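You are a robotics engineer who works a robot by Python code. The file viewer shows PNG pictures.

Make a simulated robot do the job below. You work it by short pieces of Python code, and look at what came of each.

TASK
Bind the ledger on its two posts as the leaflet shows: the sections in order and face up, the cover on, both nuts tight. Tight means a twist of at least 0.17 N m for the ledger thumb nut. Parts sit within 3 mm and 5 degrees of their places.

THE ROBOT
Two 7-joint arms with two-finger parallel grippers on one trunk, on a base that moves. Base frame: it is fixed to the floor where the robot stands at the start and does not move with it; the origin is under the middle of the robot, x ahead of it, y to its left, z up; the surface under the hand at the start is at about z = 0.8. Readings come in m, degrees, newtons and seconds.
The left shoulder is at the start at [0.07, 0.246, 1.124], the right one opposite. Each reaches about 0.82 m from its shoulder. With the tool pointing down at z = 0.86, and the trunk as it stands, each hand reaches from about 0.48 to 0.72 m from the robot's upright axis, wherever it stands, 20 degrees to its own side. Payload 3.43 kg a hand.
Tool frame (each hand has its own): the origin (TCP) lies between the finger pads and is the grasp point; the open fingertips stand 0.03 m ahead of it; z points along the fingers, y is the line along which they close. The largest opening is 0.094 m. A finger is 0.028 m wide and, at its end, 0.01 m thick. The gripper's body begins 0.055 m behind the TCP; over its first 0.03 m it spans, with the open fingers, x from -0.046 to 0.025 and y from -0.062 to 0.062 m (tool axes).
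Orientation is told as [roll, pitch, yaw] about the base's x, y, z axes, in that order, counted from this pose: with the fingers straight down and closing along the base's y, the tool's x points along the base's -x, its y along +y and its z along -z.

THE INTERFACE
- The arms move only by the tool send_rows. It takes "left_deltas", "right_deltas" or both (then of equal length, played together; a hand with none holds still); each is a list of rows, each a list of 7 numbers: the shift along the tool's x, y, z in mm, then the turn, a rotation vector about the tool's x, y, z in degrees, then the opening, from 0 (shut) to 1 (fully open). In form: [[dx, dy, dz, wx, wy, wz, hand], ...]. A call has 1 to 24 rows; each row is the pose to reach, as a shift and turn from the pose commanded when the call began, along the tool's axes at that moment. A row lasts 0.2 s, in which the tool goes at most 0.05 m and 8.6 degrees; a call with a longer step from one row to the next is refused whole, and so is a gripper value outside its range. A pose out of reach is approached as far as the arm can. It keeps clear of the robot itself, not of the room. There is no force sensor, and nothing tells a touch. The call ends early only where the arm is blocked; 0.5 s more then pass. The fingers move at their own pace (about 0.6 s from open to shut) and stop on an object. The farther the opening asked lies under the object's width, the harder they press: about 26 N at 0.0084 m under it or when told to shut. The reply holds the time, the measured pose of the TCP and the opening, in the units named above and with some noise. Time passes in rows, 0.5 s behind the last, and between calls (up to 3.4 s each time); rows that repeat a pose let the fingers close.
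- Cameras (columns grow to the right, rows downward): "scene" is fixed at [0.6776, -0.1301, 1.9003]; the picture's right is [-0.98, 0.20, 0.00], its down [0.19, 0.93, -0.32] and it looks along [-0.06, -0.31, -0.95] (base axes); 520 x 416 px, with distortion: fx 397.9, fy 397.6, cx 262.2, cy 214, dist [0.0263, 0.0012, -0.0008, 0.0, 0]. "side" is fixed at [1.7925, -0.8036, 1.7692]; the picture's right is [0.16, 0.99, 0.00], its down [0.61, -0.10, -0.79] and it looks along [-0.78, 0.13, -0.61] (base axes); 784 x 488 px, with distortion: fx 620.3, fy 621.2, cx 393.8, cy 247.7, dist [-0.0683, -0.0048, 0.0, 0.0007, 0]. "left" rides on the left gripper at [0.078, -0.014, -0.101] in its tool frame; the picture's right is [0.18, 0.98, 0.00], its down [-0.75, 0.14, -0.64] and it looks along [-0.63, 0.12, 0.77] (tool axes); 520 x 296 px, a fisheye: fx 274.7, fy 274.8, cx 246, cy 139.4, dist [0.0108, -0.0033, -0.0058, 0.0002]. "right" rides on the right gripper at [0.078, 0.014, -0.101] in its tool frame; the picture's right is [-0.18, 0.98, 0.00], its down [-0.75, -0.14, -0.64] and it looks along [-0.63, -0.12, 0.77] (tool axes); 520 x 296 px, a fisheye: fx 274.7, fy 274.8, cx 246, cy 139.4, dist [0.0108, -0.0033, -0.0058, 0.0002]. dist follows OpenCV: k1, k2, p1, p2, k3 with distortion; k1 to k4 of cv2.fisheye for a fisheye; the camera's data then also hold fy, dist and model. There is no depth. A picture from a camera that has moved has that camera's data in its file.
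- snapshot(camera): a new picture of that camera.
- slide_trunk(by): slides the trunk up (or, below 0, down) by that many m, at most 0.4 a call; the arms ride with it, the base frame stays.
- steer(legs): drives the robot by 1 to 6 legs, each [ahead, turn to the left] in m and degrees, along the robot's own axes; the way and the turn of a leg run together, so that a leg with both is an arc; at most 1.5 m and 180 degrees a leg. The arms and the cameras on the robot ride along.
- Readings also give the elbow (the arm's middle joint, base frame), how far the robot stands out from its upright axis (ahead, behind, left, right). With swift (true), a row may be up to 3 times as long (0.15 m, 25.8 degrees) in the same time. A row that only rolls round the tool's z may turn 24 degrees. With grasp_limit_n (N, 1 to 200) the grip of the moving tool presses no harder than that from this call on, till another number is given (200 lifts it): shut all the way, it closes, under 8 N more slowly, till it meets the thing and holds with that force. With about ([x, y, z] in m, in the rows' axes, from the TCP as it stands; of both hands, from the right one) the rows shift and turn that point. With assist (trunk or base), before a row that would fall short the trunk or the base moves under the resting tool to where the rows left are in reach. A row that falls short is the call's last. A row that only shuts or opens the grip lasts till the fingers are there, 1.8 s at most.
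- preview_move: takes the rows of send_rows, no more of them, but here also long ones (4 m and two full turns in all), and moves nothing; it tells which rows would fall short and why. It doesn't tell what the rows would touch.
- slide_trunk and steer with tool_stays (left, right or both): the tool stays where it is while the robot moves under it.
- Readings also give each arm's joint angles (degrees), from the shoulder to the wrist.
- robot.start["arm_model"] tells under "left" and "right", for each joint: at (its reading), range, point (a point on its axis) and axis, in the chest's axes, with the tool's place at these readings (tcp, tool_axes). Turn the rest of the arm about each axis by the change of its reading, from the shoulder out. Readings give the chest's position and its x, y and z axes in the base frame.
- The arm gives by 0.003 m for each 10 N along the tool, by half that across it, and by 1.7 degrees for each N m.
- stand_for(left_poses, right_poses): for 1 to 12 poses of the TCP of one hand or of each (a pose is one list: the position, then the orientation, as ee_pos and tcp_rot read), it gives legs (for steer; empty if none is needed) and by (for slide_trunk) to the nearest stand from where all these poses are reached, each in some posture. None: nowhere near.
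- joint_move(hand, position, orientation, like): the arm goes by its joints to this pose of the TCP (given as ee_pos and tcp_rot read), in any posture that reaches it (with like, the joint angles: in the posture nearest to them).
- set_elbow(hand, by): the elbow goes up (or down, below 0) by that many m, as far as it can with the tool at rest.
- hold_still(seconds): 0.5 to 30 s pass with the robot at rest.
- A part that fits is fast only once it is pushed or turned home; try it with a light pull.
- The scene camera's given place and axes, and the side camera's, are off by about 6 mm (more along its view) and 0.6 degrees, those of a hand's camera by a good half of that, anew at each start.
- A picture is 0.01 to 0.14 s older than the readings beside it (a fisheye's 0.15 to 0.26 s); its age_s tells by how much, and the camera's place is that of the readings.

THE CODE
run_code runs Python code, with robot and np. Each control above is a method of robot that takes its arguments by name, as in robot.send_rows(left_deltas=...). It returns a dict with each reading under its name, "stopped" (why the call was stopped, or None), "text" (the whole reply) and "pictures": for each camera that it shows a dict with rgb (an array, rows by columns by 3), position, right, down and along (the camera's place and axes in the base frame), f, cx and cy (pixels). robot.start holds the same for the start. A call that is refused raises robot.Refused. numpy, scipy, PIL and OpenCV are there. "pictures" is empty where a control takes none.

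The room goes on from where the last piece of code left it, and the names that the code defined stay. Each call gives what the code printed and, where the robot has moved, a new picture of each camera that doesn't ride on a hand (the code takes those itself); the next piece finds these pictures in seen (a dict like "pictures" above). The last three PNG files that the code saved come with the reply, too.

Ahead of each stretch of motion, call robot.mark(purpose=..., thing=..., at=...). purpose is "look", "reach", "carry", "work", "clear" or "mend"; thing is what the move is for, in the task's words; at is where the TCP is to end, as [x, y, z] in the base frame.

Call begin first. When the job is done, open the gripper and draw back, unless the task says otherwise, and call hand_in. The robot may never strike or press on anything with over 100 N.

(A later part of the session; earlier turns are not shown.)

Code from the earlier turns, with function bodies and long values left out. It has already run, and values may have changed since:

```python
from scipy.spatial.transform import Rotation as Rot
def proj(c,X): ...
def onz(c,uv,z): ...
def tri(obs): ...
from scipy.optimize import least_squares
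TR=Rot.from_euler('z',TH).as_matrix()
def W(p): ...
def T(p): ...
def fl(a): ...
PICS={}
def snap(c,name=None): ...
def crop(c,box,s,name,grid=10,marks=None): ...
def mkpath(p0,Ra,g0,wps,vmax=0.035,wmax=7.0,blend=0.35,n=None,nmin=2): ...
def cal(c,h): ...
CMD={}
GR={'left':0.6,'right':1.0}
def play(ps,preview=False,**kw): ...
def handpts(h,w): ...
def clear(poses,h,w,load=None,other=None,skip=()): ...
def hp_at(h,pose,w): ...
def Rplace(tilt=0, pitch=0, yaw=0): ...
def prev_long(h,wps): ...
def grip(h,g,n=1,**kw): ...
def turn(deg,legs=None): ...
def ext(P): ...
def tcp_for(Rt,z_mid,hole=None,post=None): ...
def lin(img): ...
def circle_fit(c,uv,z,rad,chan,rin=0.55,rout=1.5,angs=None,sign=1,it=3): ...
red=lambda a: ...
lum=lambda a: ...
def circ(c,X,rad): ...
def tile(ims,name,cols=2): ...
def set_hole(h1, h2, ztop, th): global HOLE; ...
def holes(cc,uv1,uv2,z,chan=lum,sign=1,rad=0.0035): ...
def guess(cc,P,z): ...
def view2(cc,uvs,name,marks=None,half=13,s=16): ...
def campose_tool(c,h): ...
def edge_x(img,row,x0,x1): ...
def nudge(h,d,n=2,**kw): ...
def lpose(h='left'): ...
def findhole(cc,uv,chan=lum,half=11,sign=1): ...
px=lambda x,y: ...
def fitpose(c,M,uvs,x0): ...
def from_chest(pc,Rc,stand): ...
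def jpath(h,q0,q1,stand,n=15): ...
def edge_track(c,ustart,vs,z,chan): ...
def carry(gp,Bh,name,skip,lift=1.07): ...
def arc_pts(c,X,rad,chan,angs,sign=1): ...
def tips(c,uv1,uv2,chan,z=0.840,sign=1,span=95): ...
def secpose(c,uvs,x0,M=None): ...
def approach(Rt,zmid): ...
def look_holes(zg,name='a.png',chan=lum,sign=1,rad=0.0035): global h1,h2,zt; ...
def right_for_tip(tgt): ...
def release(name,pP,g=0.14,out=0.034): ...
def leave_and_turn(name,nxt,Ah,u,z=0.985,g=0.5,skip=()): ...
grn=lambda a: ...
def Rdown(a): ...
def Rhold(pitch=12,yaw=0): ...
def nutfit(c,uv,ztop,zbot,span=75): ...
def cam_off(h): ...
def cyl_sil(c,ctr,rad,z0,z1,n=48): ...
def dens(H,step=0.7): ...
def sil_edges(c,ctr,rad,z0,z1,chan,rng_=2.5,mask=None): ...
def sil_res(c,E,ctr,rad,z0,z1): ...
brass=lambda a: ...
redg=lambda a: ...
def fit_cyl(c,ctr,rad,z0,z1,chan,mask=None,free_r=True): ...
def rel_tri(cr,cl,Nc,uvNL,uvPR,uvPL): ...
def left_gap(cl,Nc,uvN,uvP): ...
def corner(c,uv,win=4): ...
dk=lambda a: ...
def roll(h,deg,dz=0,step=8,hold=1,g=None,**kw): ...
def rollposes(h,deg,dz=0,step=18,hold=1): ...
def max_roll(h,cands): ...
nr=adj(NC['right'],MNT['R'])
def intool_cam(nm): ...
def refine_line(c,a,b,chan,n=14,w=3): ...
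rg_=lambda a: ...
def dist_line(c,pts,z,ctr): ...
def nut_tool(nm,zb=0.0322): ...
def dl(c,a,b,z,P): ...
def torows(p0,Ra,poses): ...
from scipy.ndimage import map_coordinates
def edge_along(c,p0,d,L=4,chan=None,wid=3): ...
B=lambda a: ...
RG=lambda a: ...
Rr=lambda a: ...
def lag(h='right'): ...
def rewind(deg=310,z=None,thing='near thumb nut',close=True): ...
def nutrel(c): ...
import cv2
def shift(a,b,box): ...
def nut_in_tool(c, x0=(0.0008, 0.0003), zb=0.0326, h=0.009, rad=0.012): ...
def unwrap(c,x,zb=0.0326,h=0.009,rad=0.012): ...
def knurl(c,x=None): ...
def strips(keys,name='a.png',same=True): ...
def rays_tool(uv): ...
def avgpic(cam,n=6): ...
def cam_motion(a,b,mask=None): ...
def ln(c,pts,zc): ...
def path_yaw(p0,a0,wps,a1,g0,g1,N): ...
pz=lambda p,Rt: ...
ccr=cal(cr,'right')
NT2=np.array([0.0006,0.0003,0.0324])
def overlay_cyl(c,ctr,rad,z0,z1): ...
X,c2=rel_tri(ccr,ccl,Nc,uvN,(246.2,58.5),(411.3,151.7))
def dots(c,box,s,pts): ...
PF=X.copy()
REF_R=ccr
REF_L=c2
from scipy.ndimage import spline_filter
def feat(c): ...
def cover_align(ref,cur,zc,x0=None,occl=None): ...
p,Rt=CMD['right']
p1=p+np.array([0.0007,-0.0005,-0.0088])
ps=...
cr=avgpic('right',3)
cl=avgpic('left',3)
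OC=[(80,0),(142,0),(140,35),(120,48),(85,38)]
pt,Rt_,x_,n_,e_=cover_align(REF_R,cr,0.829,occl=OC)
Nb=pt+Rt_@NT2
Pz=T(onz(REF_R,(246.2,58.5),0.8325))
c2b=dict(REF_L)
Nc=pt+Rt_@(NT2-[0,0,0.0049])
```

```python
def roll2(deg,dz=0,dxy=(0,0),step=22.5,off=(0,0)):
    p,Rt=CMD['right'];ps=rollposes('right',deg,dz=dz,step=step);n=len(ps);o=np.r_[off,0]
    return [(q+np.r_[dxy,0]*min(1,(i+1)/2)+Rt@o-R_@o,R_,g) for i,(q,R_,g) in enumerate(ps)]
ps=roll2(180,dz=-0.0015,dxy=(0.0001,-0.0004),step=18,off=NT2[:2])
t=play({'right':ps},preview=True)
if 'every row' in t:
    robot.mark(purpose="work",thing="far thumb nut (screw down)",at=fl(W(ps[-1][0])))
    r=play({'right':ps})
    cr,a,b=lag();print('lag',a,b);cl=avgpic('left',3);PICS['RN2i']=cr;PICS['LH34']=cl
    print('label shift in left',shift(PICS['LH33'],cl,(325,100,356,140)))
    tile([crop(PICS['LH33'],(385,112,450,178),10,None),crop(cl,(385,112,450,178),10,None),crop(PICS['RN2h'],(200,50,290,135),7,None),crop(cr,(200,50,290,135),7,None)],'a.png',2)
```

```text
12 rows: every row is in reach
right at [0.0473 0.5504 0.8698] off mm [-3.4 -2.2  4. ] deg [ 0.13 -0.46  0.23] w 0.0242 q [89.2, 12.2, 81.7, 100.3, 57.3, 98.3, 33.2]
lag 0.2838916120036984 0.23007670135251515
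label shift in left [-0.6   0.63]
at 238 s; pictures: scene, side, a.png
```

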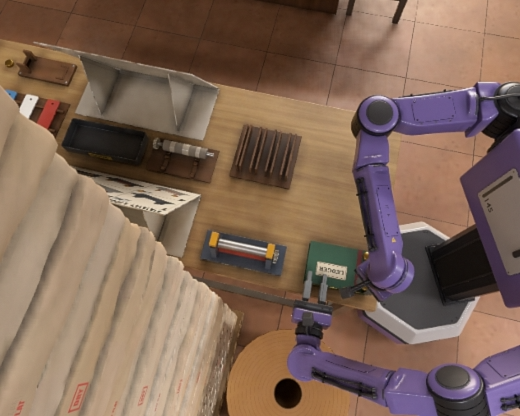

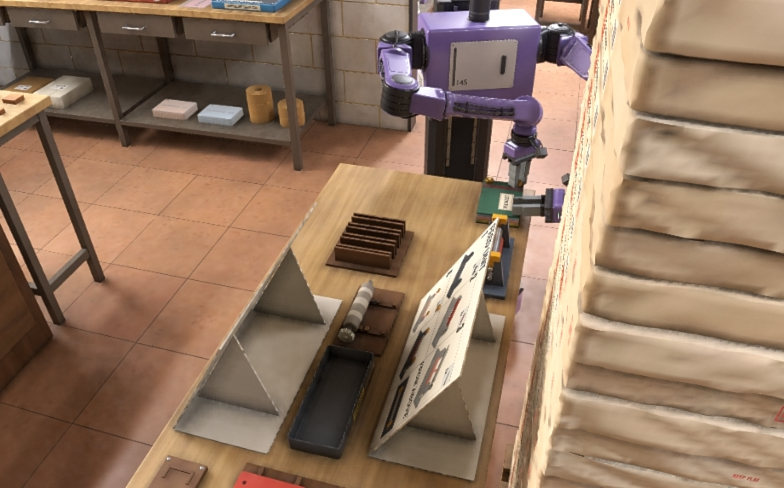

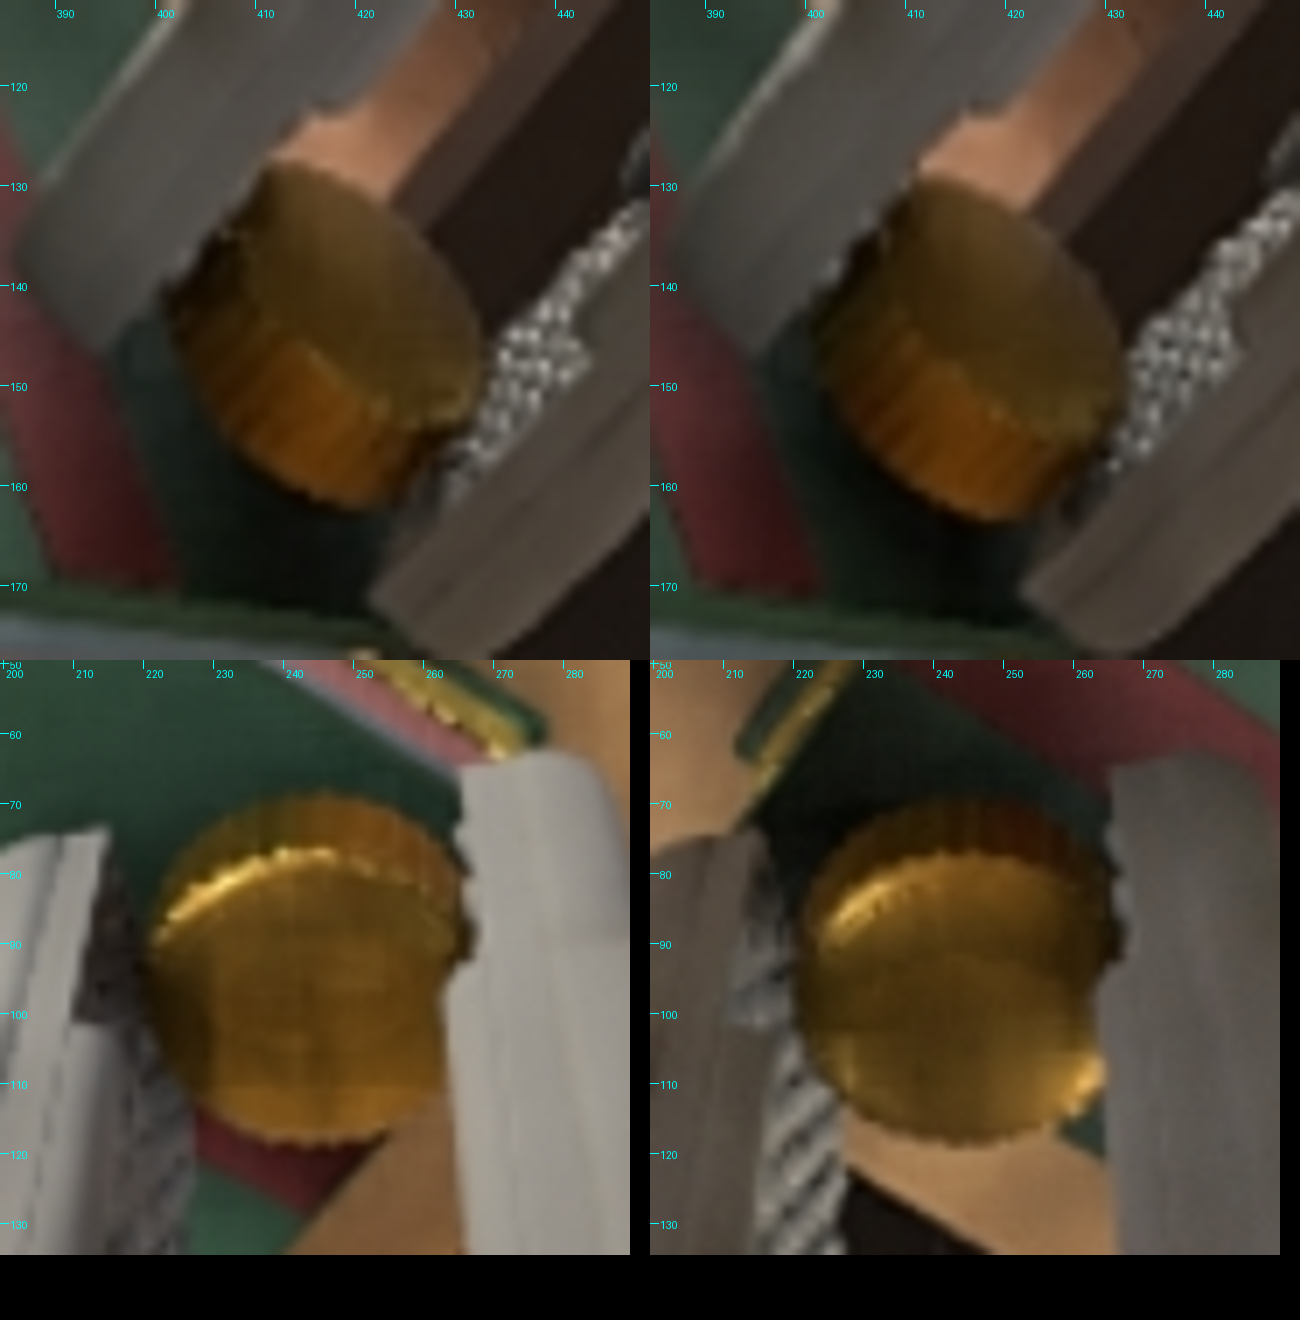

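```python
ps=roll2(130,dz=0.001,step=22.5,off=NT2[:2])
t=play({'right':ps},preview=True)
if 'every row' in t:
    r=play({'right':ps})
    cr,a,b=lag();print('lag',a,b);cl=avgpic('left',3);PICS['RN2j']=cr;PICS['LH35']=cl
    print('label shift in left',shift(PICS['LH33'],cl,(325,100,356,140)))
    tile([crop(PICS['LH34'],(385,112,450,178),10,None),crop(cl,(385,112,450,178),10,None),crop(cr,(180,30,320,170),5,None)],'a.png',2)
    crop(cr,(0,0,520,296),2,'b.png',50)
```

```text
8 rows: every row is in reach
right at [0.0476 0.5533 0.8687] off mm [-4.  -0.2  1.9] deg [ 0.44 -0.39  0.61] w 0.0242 q [72.2, 12.3, 97.0, 100.0, 33.4, 117.6, 150.7]
lag 0.6032972407882947 0.6055999843122242
label shift in left [-0.85 -0.09]
at 240 s; pictures: scene, side, a.png, b.png
```

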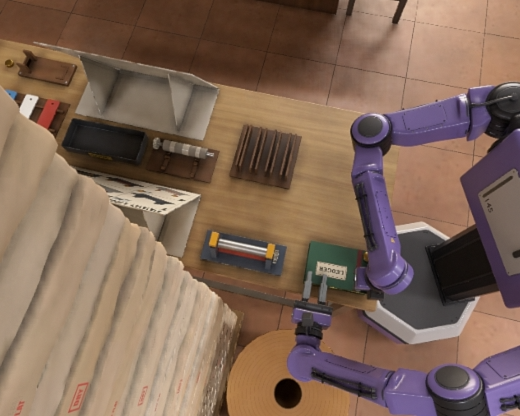

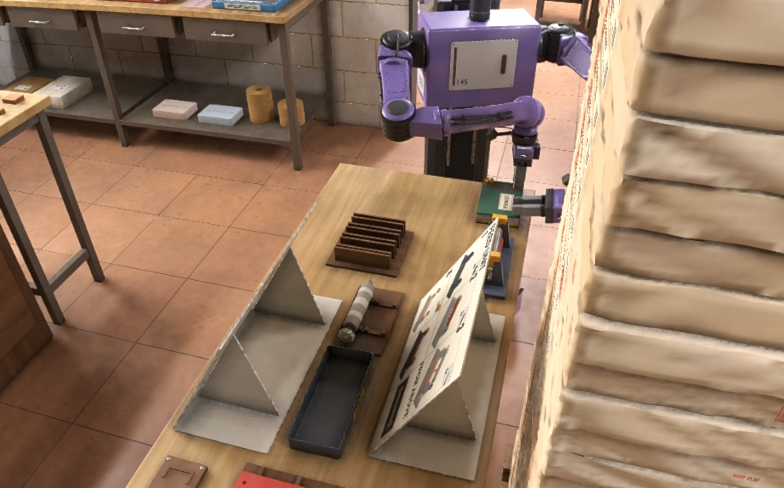

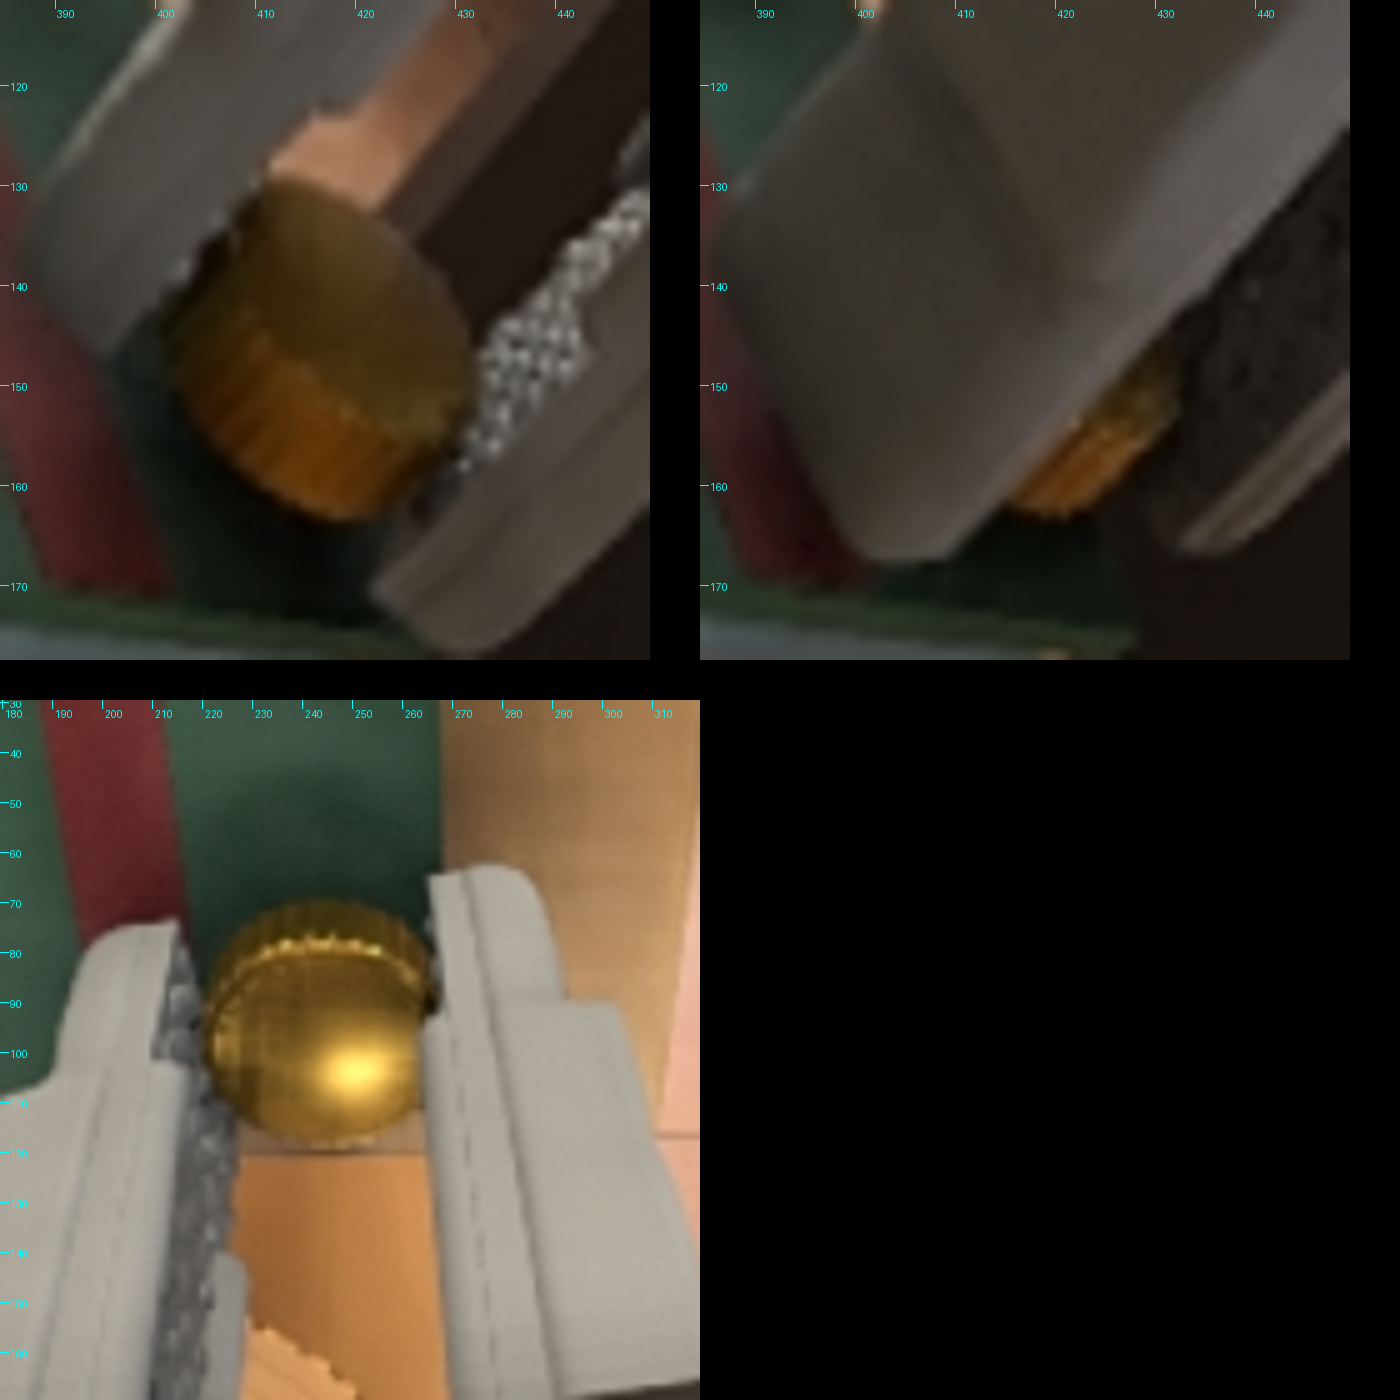

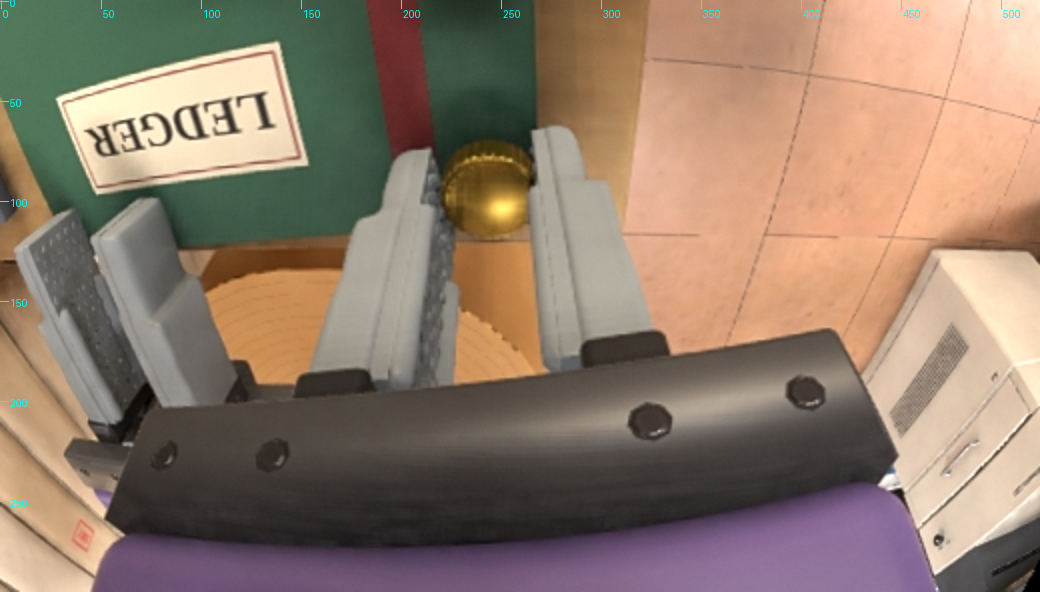

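```python
p,Rt=CMD['right'];print(p)
p1=np.array([p[0]-0.0014,p[1],0.8722])
cr0=avgpic('right',3)
r=play({'right':[((p+p1)/2,Rt,0),(p1,Rt,0),(p1,Rt,0)]})
cr=avgpic('right',3);print(lag()[1:]);cl=avgpic('left',3);PICS['RN2k']=cr;PICS['LH36']=cl
print('label in right cam',shift(cr0,cr,(100,25,155,85)),'stripe',edge_along(cr0,(212,40),(1,0),4,RG),edge_along(cr,(212,40),(1,0),4,RG))
print('nut in right cam',shift(cr0,cr,(226,66,262,122)),'nut in left',shift(PICS['LH35'],cl,(412,145,434,167)),'label in left',shift(PICS['LH35'],cl,(325,100,356,140)),'cover corner left',shift(PICS['LH35'],cl,(385,166,430,185)))
tile([crop(PICS['LH35'],(385,122,450,188),10,None),crop(cl,(385,122,450,188),10,None)],'a.png',2)
```

```text
[0.0516 0.5535 0.8668]
right at [0.0481 0.5522 0.8692] off mm [-2.1 -1.2 -3. ] deg [ 0.39 -0.27  0.39] w 0.0242 q [72.3, 12.3, 97.0, 100.2, 33.4, 117.8, 151.0]
(np.float64(0.4163675219941505), np.float64(0.3924705987647836))
label in right cam [-0.18  2.04] stripe 1.0415893840082417 -0.01972150815464695
nut in right cam [ 0.1  -0.08] nut in left [-0.23 -0.11] label in left [0.62 0.07] cover corner left [ 0.42 -0.24]
at 240 s; pictures: scene, side, a.png
```

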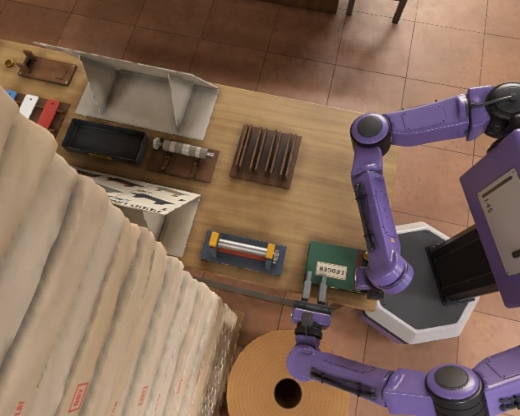

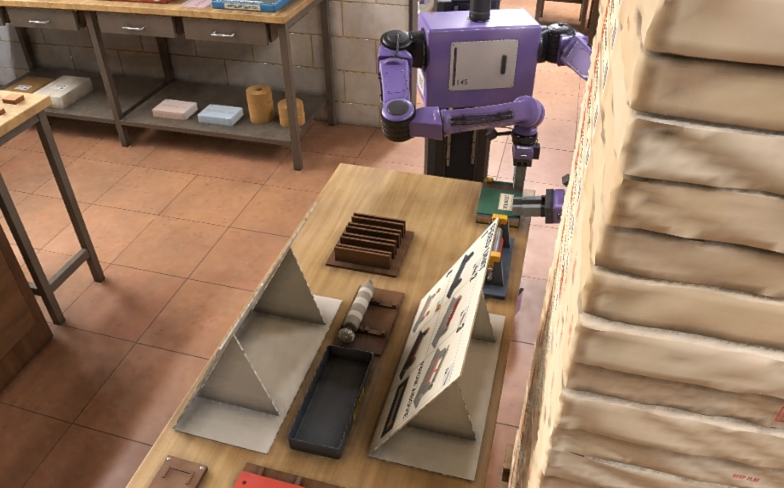

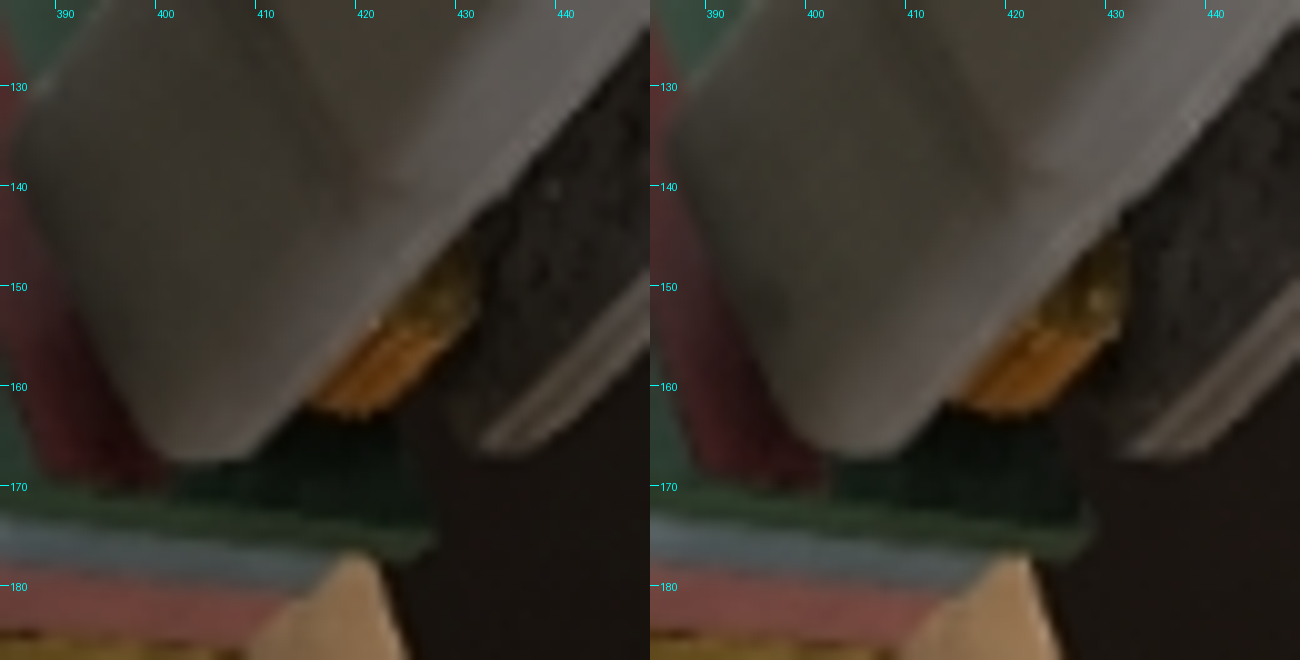

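```python
p,Rt=CMD['right'];p1=np.array([p[0],p[1],0.8692]);p2=np.array([0.0510,0.5532,0.8678])
robot.mark(purpose="reach",thing="far thumb nut (wind wrist back for a new grip)",at=fl(W(p2)))
n=14;s=np.r_[0.5,np.arange(1.5,n-0.9,1.0),n-1]/(n-1)
ps=[(p1,Rt,0),(p1,Rt,0.42)]+[(p1+(p2-p1)*x,Rt@Rot.from_euler('z',-310*x,degrees=True).as_matrix(),0.42) for x in s];ps+=[ps[-1]]
t=play({'right':ps},preview=True)
def state2(cr,nm=None):
    pt,Rt_,x_,n_,e_=cover_align(REF_R,cr,0.829,occl=OC);Pz=T(onz(REF_R,(246.2,58.5),0.8325))
    print('  post axis in tool',np.round((Rt_.T@(Pz-pt))[:2]*1000,2),'TCP above cover',round((pt[2]-0.829)*1000,2),'res',e_)
    return pt,Rt_,Pz
if 'every row' in t:
    r=play({'right':ps})
    snap('right');cr=avgpic('right',3);cl=avgpic('left',3);PICS['RN2l']=cr;PICS['LH37']=cl
    state2(cr);print(np.round(nut_in_tool(cr,zb=0.0324,h=0.0098)*1000,2))
    tile([crop(cl,(385,112,450,178),10,None),crop(cr,(190,40,310,160),6,None)],'a.png',2)
```

```text
17 rows: every row is in reach
right at [0.0482 0.5512 0.8666] off mm [-2.8 -2.  -1.2] deg [-0.01 -0.26  0.08] w 0.0389 q [103.6, 8.4, 68.6, 100.2, 77.0, 81.8, -141.0]
  post axis in tool [-0.37 -0.48] TCP above cover 36.16 res 0.025
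[-1.15 -0.03 12.27]
at 244 s; pictures: scene, side, a.png
```

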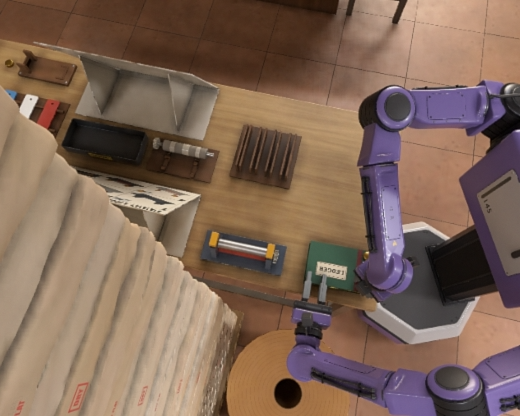

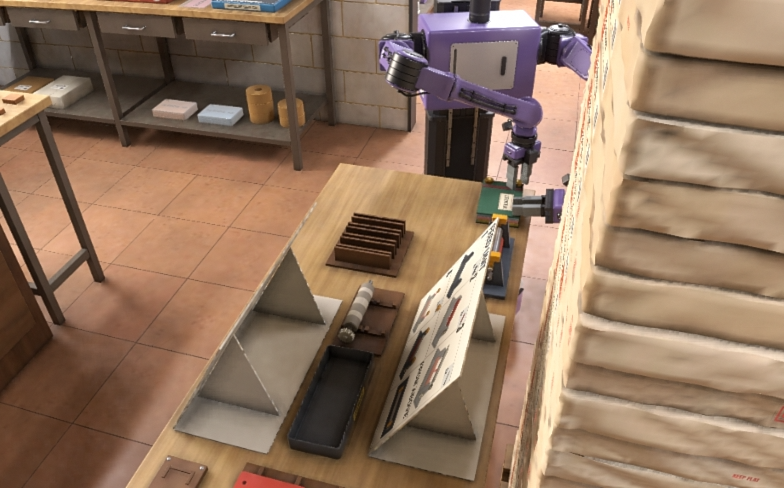

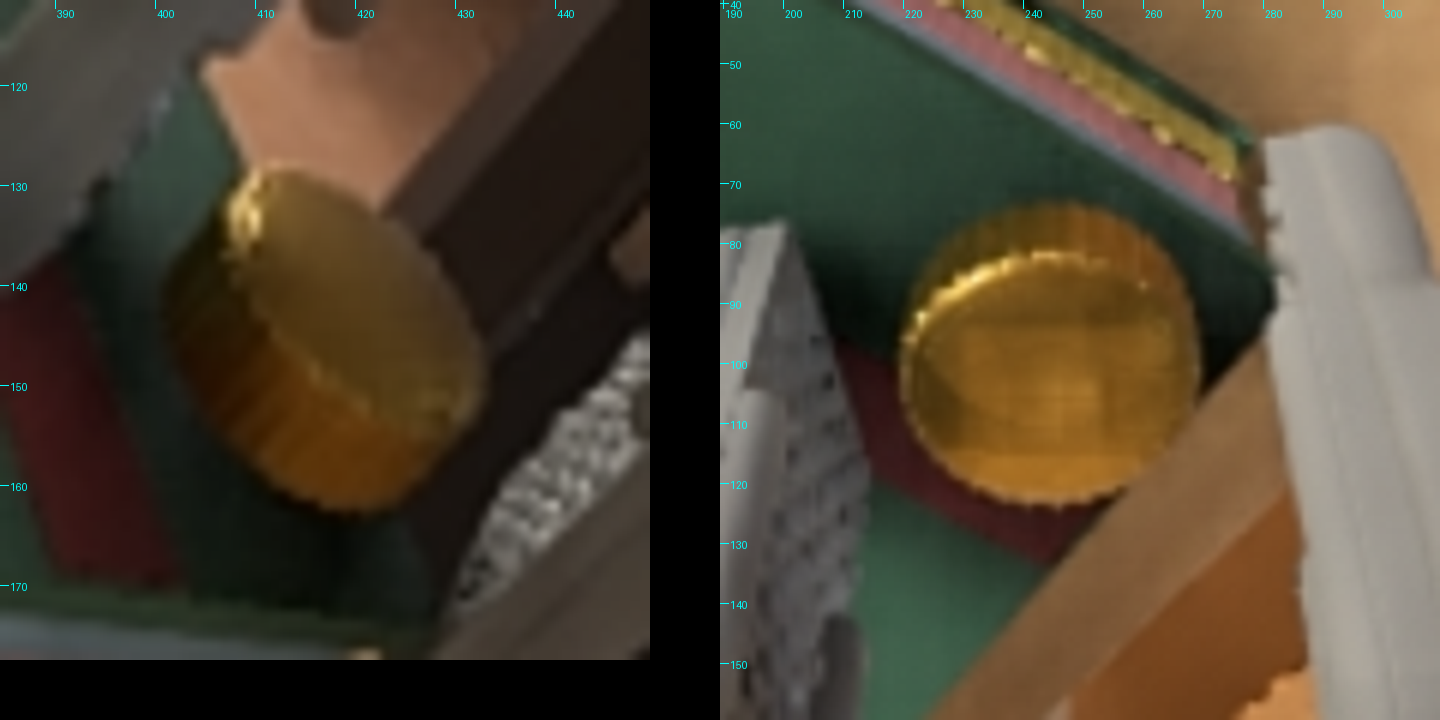

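```python
cL=dict(REF_L);cL['rgb']=PICS['LH37']['rgb']
print('label shift vs ref',shift(PICS['LH31'],PICS['LH37'],(325,100,356,140)),shift(PICS['LH31'],PICS['LH37'],(236,82,262,125)))
# cover plane: triangulate cover features between left (ref) and right (ref) cameras
tile([crop(REF_R,(60,0,290,170),4,None,20),crop(REF_L,(200,30,440,200),4,None,20)],'a.png',2)
crop(cL,(355,55,445,175),9,'b.png',10);
crop(PICS['RN2l'],(60,0,160,70),10,'c.png',10);
```

```text
label shift vs ref [-0.12 -0.68] [ 0.38 -0.2 ]
at 244 s; pictures: a.png, b.png, c.png
```

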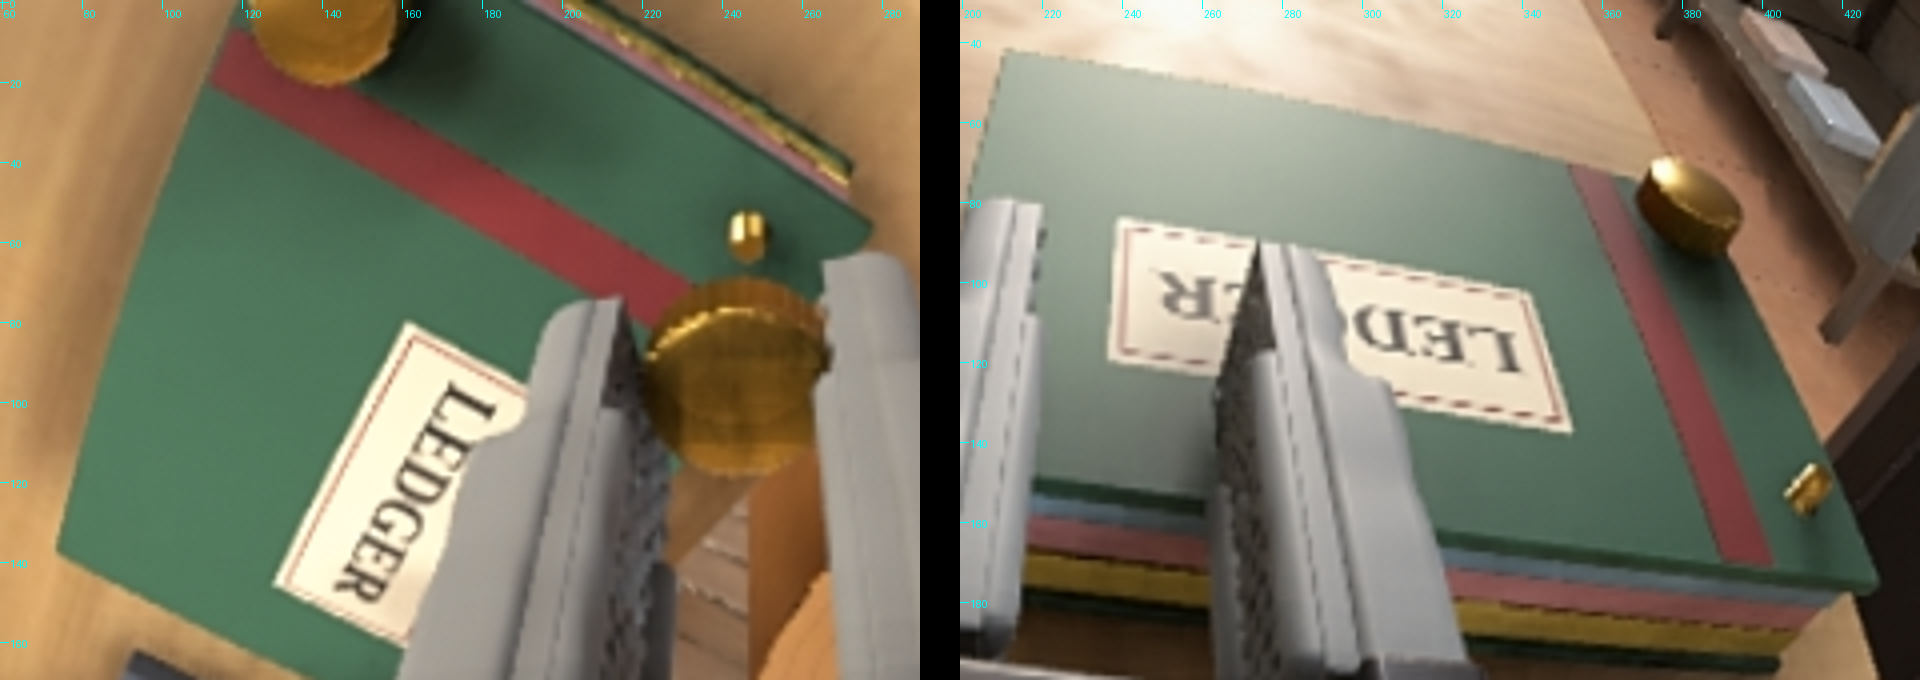

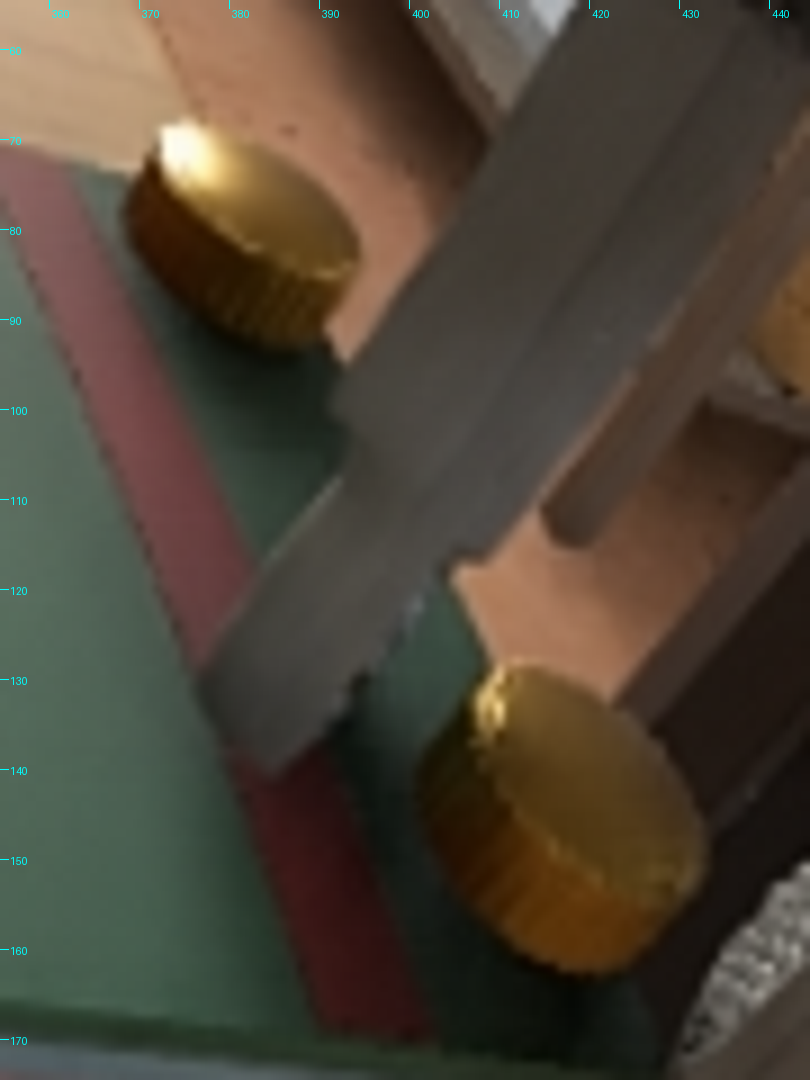

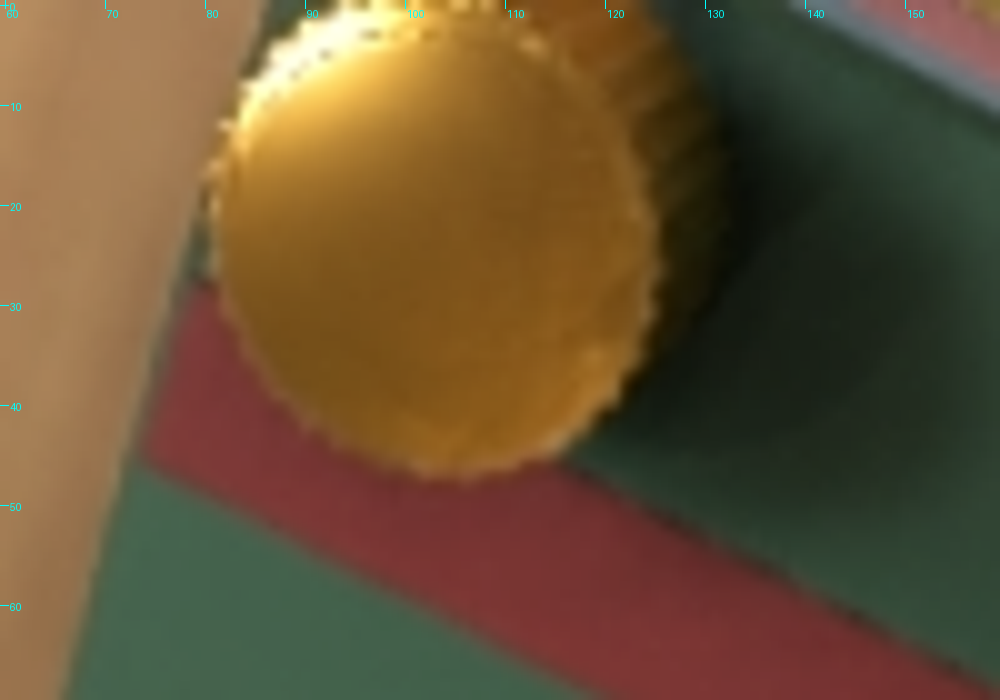

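```python
cr=PICS['RN2l'];pt,Rt_,x_,n_,e_=cover_align(REF_R,cr,0.829,occl=OC)
def cam_from_tool(c,pt,Rt_):
    c=dict(cal(c,'right'));Rw=TR@Rt_;c['position']=W(pt+Rt_@nr['position'])
    for k in('right','down','along'): c[k]=Rw@nr[k]
    return c
cR=cam_from_tool(cr,pt,Rt_)
# dense registration of the left camera on the cover plane, template from right REF picture
def left_align(cl,zc=0.829):
    m=np.zeros((296,520),np.uint8)
    cv2.fillPoly(m,[np.array([(108,12),(120,22),(150,27),(200,48),(222,62),(190,72),(186,105),(160,128),(150,160),(120,150),(125,135),(150,70)],np.int32)],1)
    A=cv2.GaussianBlur(feat(REF_R),(0,0),0.8);gy,gx=np.gradient(A);yy,xx=np.nonzero((m>0)&(np.hypot(gx,gy)>0.03))
    Xs=np.array([onz(REF_R,u,zc) for u in zip(xx,yy)]);vals=A[yy,xx]
    base=dict(REF_L);base['rgb']=cl['rgb']
    def cam(x):
        c=dict(base);Rr_=Rot.from_rotvec(x[:3],degrees=True).as_matrix();c['position']=base['position']+x[3:]/1000
        for k in('right','down','along'): c[k]=Rr_@base[k]
        return c
    q=proj(base,Xs);ok=~((q[:,0]>262)&(q[:,0]<312))&~((q[:,0]>372)&(q[:,1]>112));Xs=Xs[ok];vals=vals[ok]
    cor=[(onz(REF_R,(73.5,137.5),zc),(210.3,41.7))]
    x=np.full(6,1e-3)
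    for sg in(1.5,0.3):
        Bs=spline_filter(cv2.GaussianBlur(feat(cl),(0,0),sg),3)
        def res(y):
            q=proj(cam(y[:6]),Xs);v=map_coordinates(Bs,[q[:,1],q[:,0]],order=3,prefilter=False,mode='nearest')
            return np.r_[v*y[6]+y[7]-vals,y[:3]*0.2,y[3:6]*0.05]
        s=least_squares(res,np.r_[x,1,0.001],loss='cauchy',f_scale=0.15,jac='3-point');x=s.x[:6]
    print(np.round(x,2),len(vals),np.median(np.abs(s.fun)),'corner check',proj(cam(x),cor[0][0]),cor[0][1]);return cam(x)
cL=left_align(PICS['LH37'])
for nm,a,b in(('nut1',(103,23.3),(383.3,77.3)),('nut2',(244.6,102.6),(420.3,141.3))):
    X,res=tri([(cR,a),(cL,b)]);print(nm,T(X),'top above cover',round((T(X)[2]-0.829)*1000,1),res)
    if nm=='nut1': N1T=T(X)
    else: N2T=T(X)
print('spacing',np.linalg.norm(N1T[:2]-N2T[:2]))
tile([dots(cL,(355,55,445,175),7,overlay_cyl(cL,N1T,0.012,N1T[2]-0.0098,N1T[2])+overlay_cyl(cL,N2T,0.012,N2T[2]-0.0098,N2T[2])),dots(cR,(70,0,150,70),9,overlay_cyl(cR,N1T,0.012,N1T[2]-0.0098,N1T[2]))],'a.png',2)
```

```text
[-0.3   0.49 -0.25  1.62 -1.04 -3.87] 1508 0.0882962216947979 corner check [[210.9905  40.5042]] (210.3, 41.7)
nut1 [0.0515 0.4699 0.8389] top above cover 9.9 [array([-0.4,  0.1]), array([0.1, 0.2])]
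nut2 [0.0476 0.5512 0.8427] top above cover 13.7 [array([-0.6,  0.1]), array([0.3, 0.3])]
spacing 0.08133777406821067
at 244 s; pictures: a.png
```

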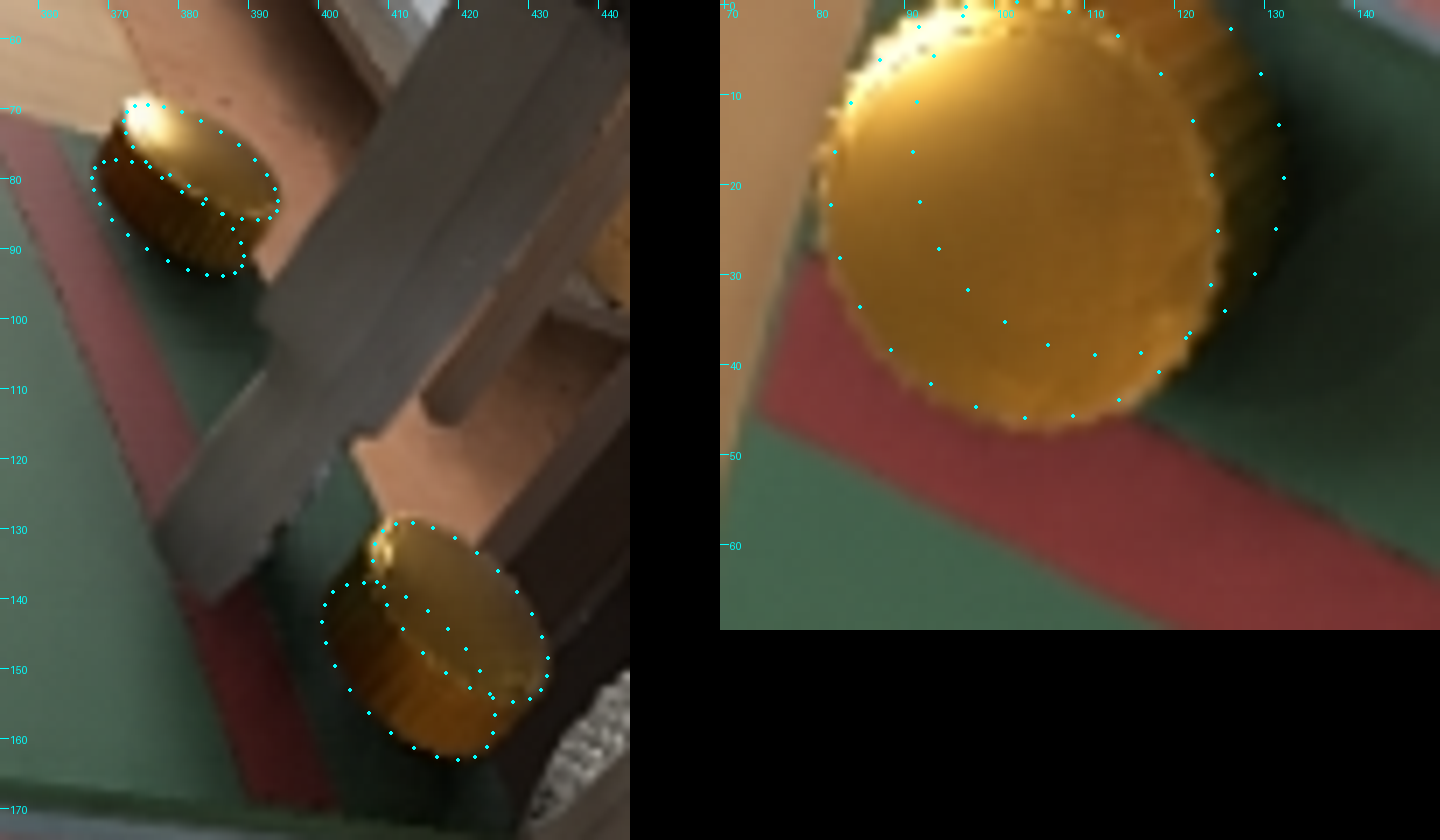

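```python
def screw(deg=310,dz=-0.0008):
    p,Rt=CMD['right'];ps=[(p,Rt,0)];GR['right']=0
    ps+=roll2(deg,dz=dz,step=23.9)
    t=robot.preview_move(right_deltas=torows(*CMD['right'],ps))['text'];assert 'every row' in t,t
    robot.mark(purpose="work",thing="far thumb nut (screw down)",at=fl(W(ps[-1][0])))
    return play({'right':ps})
def nut2_height(tag):
    snap('right');cr=avgpic('right',2);cl=avgpic('left',2);PICS['R'+tag]=cr;PICS['L'+tag]=cl
    d2=shift(PICS['LH37'],cl,(402,136,434,166));d1=shift(PICS['LH37'],cl,(366,64,396,95));dl_=shift(PICS['LH37'],cl,(325,100,356,140))
    print('  left cam: nut2',d2,'nut1',d1,'label',dl_,'sunk mm',round(float((d2-d1)@np.array([-0.86,0.93])/(0.86**2+0.93**2)),2));state2(cr)
    return cr,cl
print(proj(cL,W(N2T-[0,0,0.001]))-proj(cL,W(N2T)))
ims=[]
for i,z in enumerate((0.8670,0.8663)):
    r=screw();c_,a,b=lag();print('  lag',round(a,2),round(b,2));PICS['Rend%d'%i]=c_
    r=rewind(310,z,'far thumb nut',close=False)
    cr,cl=nut2_height('cyc%d'%i);ims+=[crop(cl,(385,112,450,178),9,None),crop(cr,(190,40,310,160),5,None)]
tile(ims,'a.png',2)
```

```text
[[-0.7695  0.8837]]
right at [0.0496 0.5508 0.8657] off mm [-1.4 -2.4 -1.3] deg [ 0.23 -0.27  0.13] w 0.0238 q [76.6, 12.8, 93.5, 100.4, 39.7, 113.3, 154.6]
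  lag 0.12 0.13
right at [0.0494 0.5506 0.8659] off mm [-1.6 -2.6 -1.1] deg [ 0.32 -0.08  0.09] w 0.0397 q [104.7, 8.3, 67.9, 100.4, 78.6, 80.4, -140.8]
  left cam: nut2 [-0.77  1.34] nut1 [-0.09  0.33] label [-0.57  0.05] sunk mm 0.95
  post axis in tool [-0.63 -1.72] TCP above cover 35.43 res 0.026
right at [0.0495 0.5516 0.8657] off mm [-1.5 -1.6 -0.5] deg [ 0.14 -0.26  0.08] w 0.0235 q [78.0, 12.8, 92.5, 100.3, 41.6, 112.1, 155.5]
  lag 0.16 0.08
right at [0.0494 0.5518 0.8659] off mm [-1.6 -1.4 -0.4] deg [ 0.29 -0.05  0.01] w 0.0395 q [105.1, 8.2, 67.8, 100.3, 79.1, 80.3, -140.9]
  left cam: nut2 [-1.36  2.5 ] nut1 [0.32 0.76] label [-0.34  0.48] sunk mm 1.91
  post axis in tool [-0.42 -0.42] TCP above cover 34.97 res 0.025
at 260 s; pictures: scene, side, a.png
```

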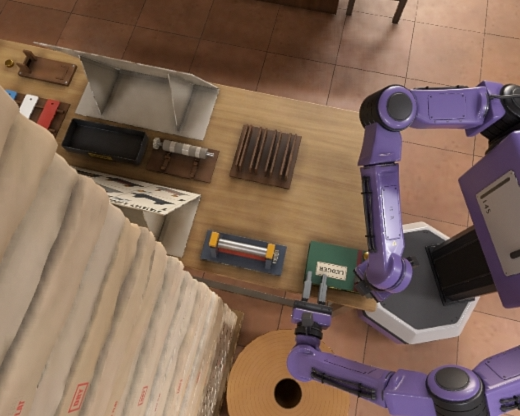

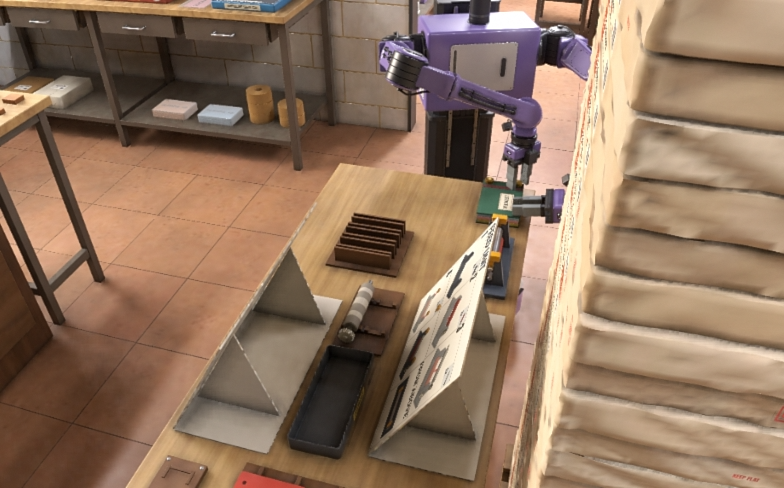

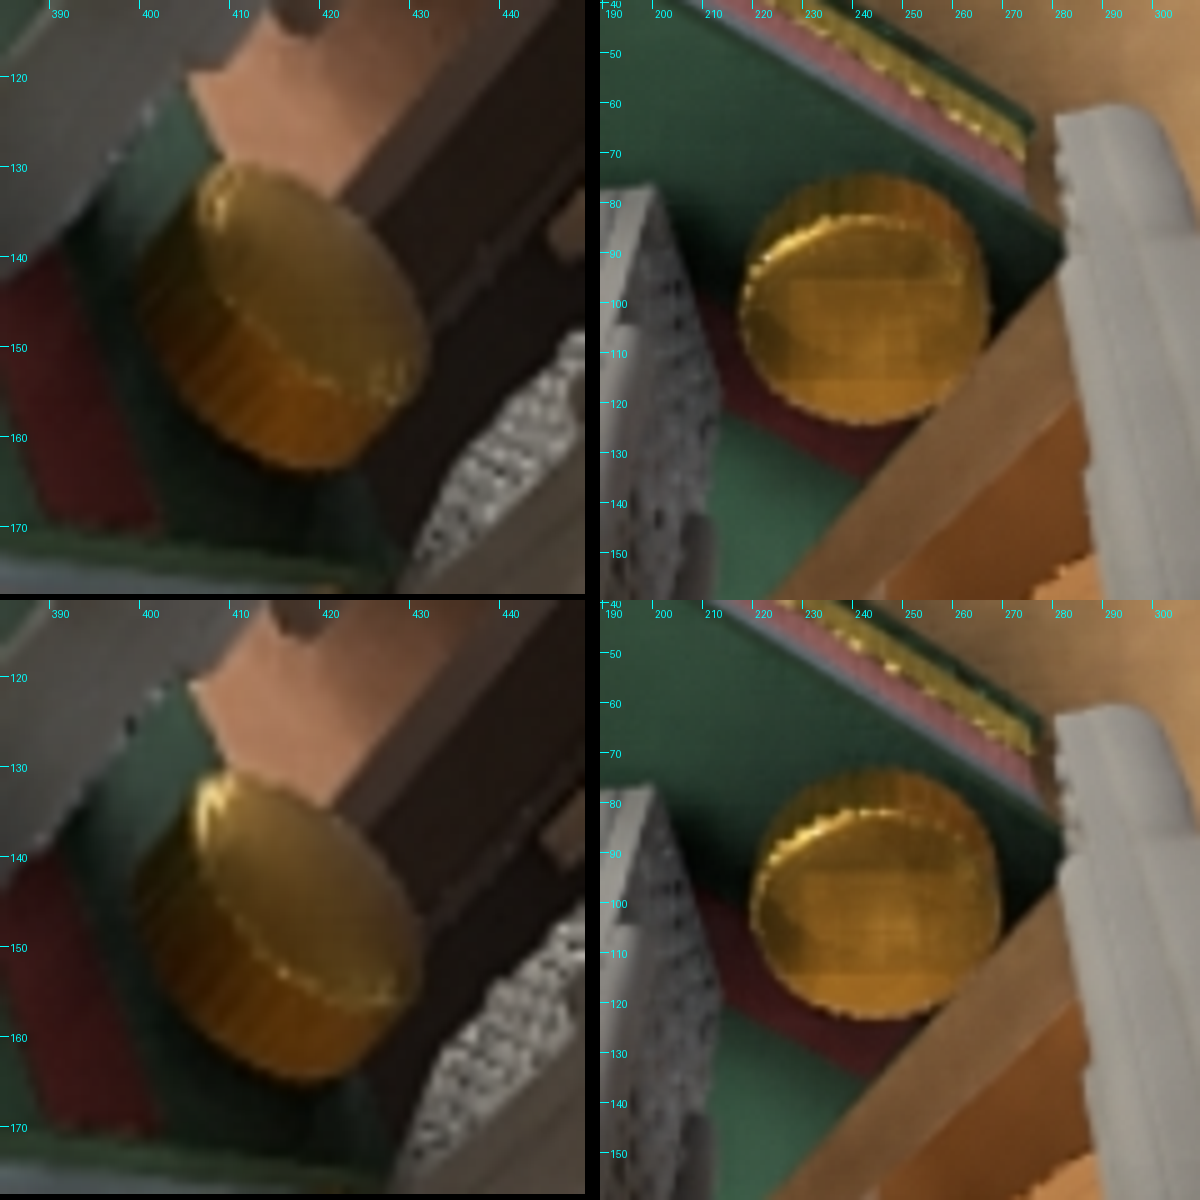

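```python
r=screw();c_,a,b=lag();print('  lag',round(a,2),round(b,2));PICS['Rend2']=c_
r=rewind(310,0.8656,'far thumb nut',close=False)
cr,cl=nut2_height('cyc2')
tile([crop(cl,(385,112,450,178),9,None),crop(cr,(190,40,310,160),5,None)],'a.png',2)
```

```text
right at [0.049  0.5512 0.8655] off mm [-2. -2. -0.] deg [ 0.39 -0.23  0.03] w 0.0241 q [78.5, 12.9, 92.1, 100.4, 42.4, 111.3, 156.0]
  lag 0.17 0.03
right at [0.0486 0.5513 0.8659] off mm [-2.4 -1.9  0.3] deg [ 0.47 -0.2   0.22] w 0.039 q [105.4, 8.1, 67.7, 100.5, 79.2, 80.1, -140.8]
  left cam: nut2 [-2.88  4.02] nut1 [-1.41  0.78] label [-2.55  1.39] sunk mm 2.67
  post axis in tool [-2.27 -1.12] TCP above cover 34.56 res 0.026
at 268 s; pictures: scene, side, a.png
```

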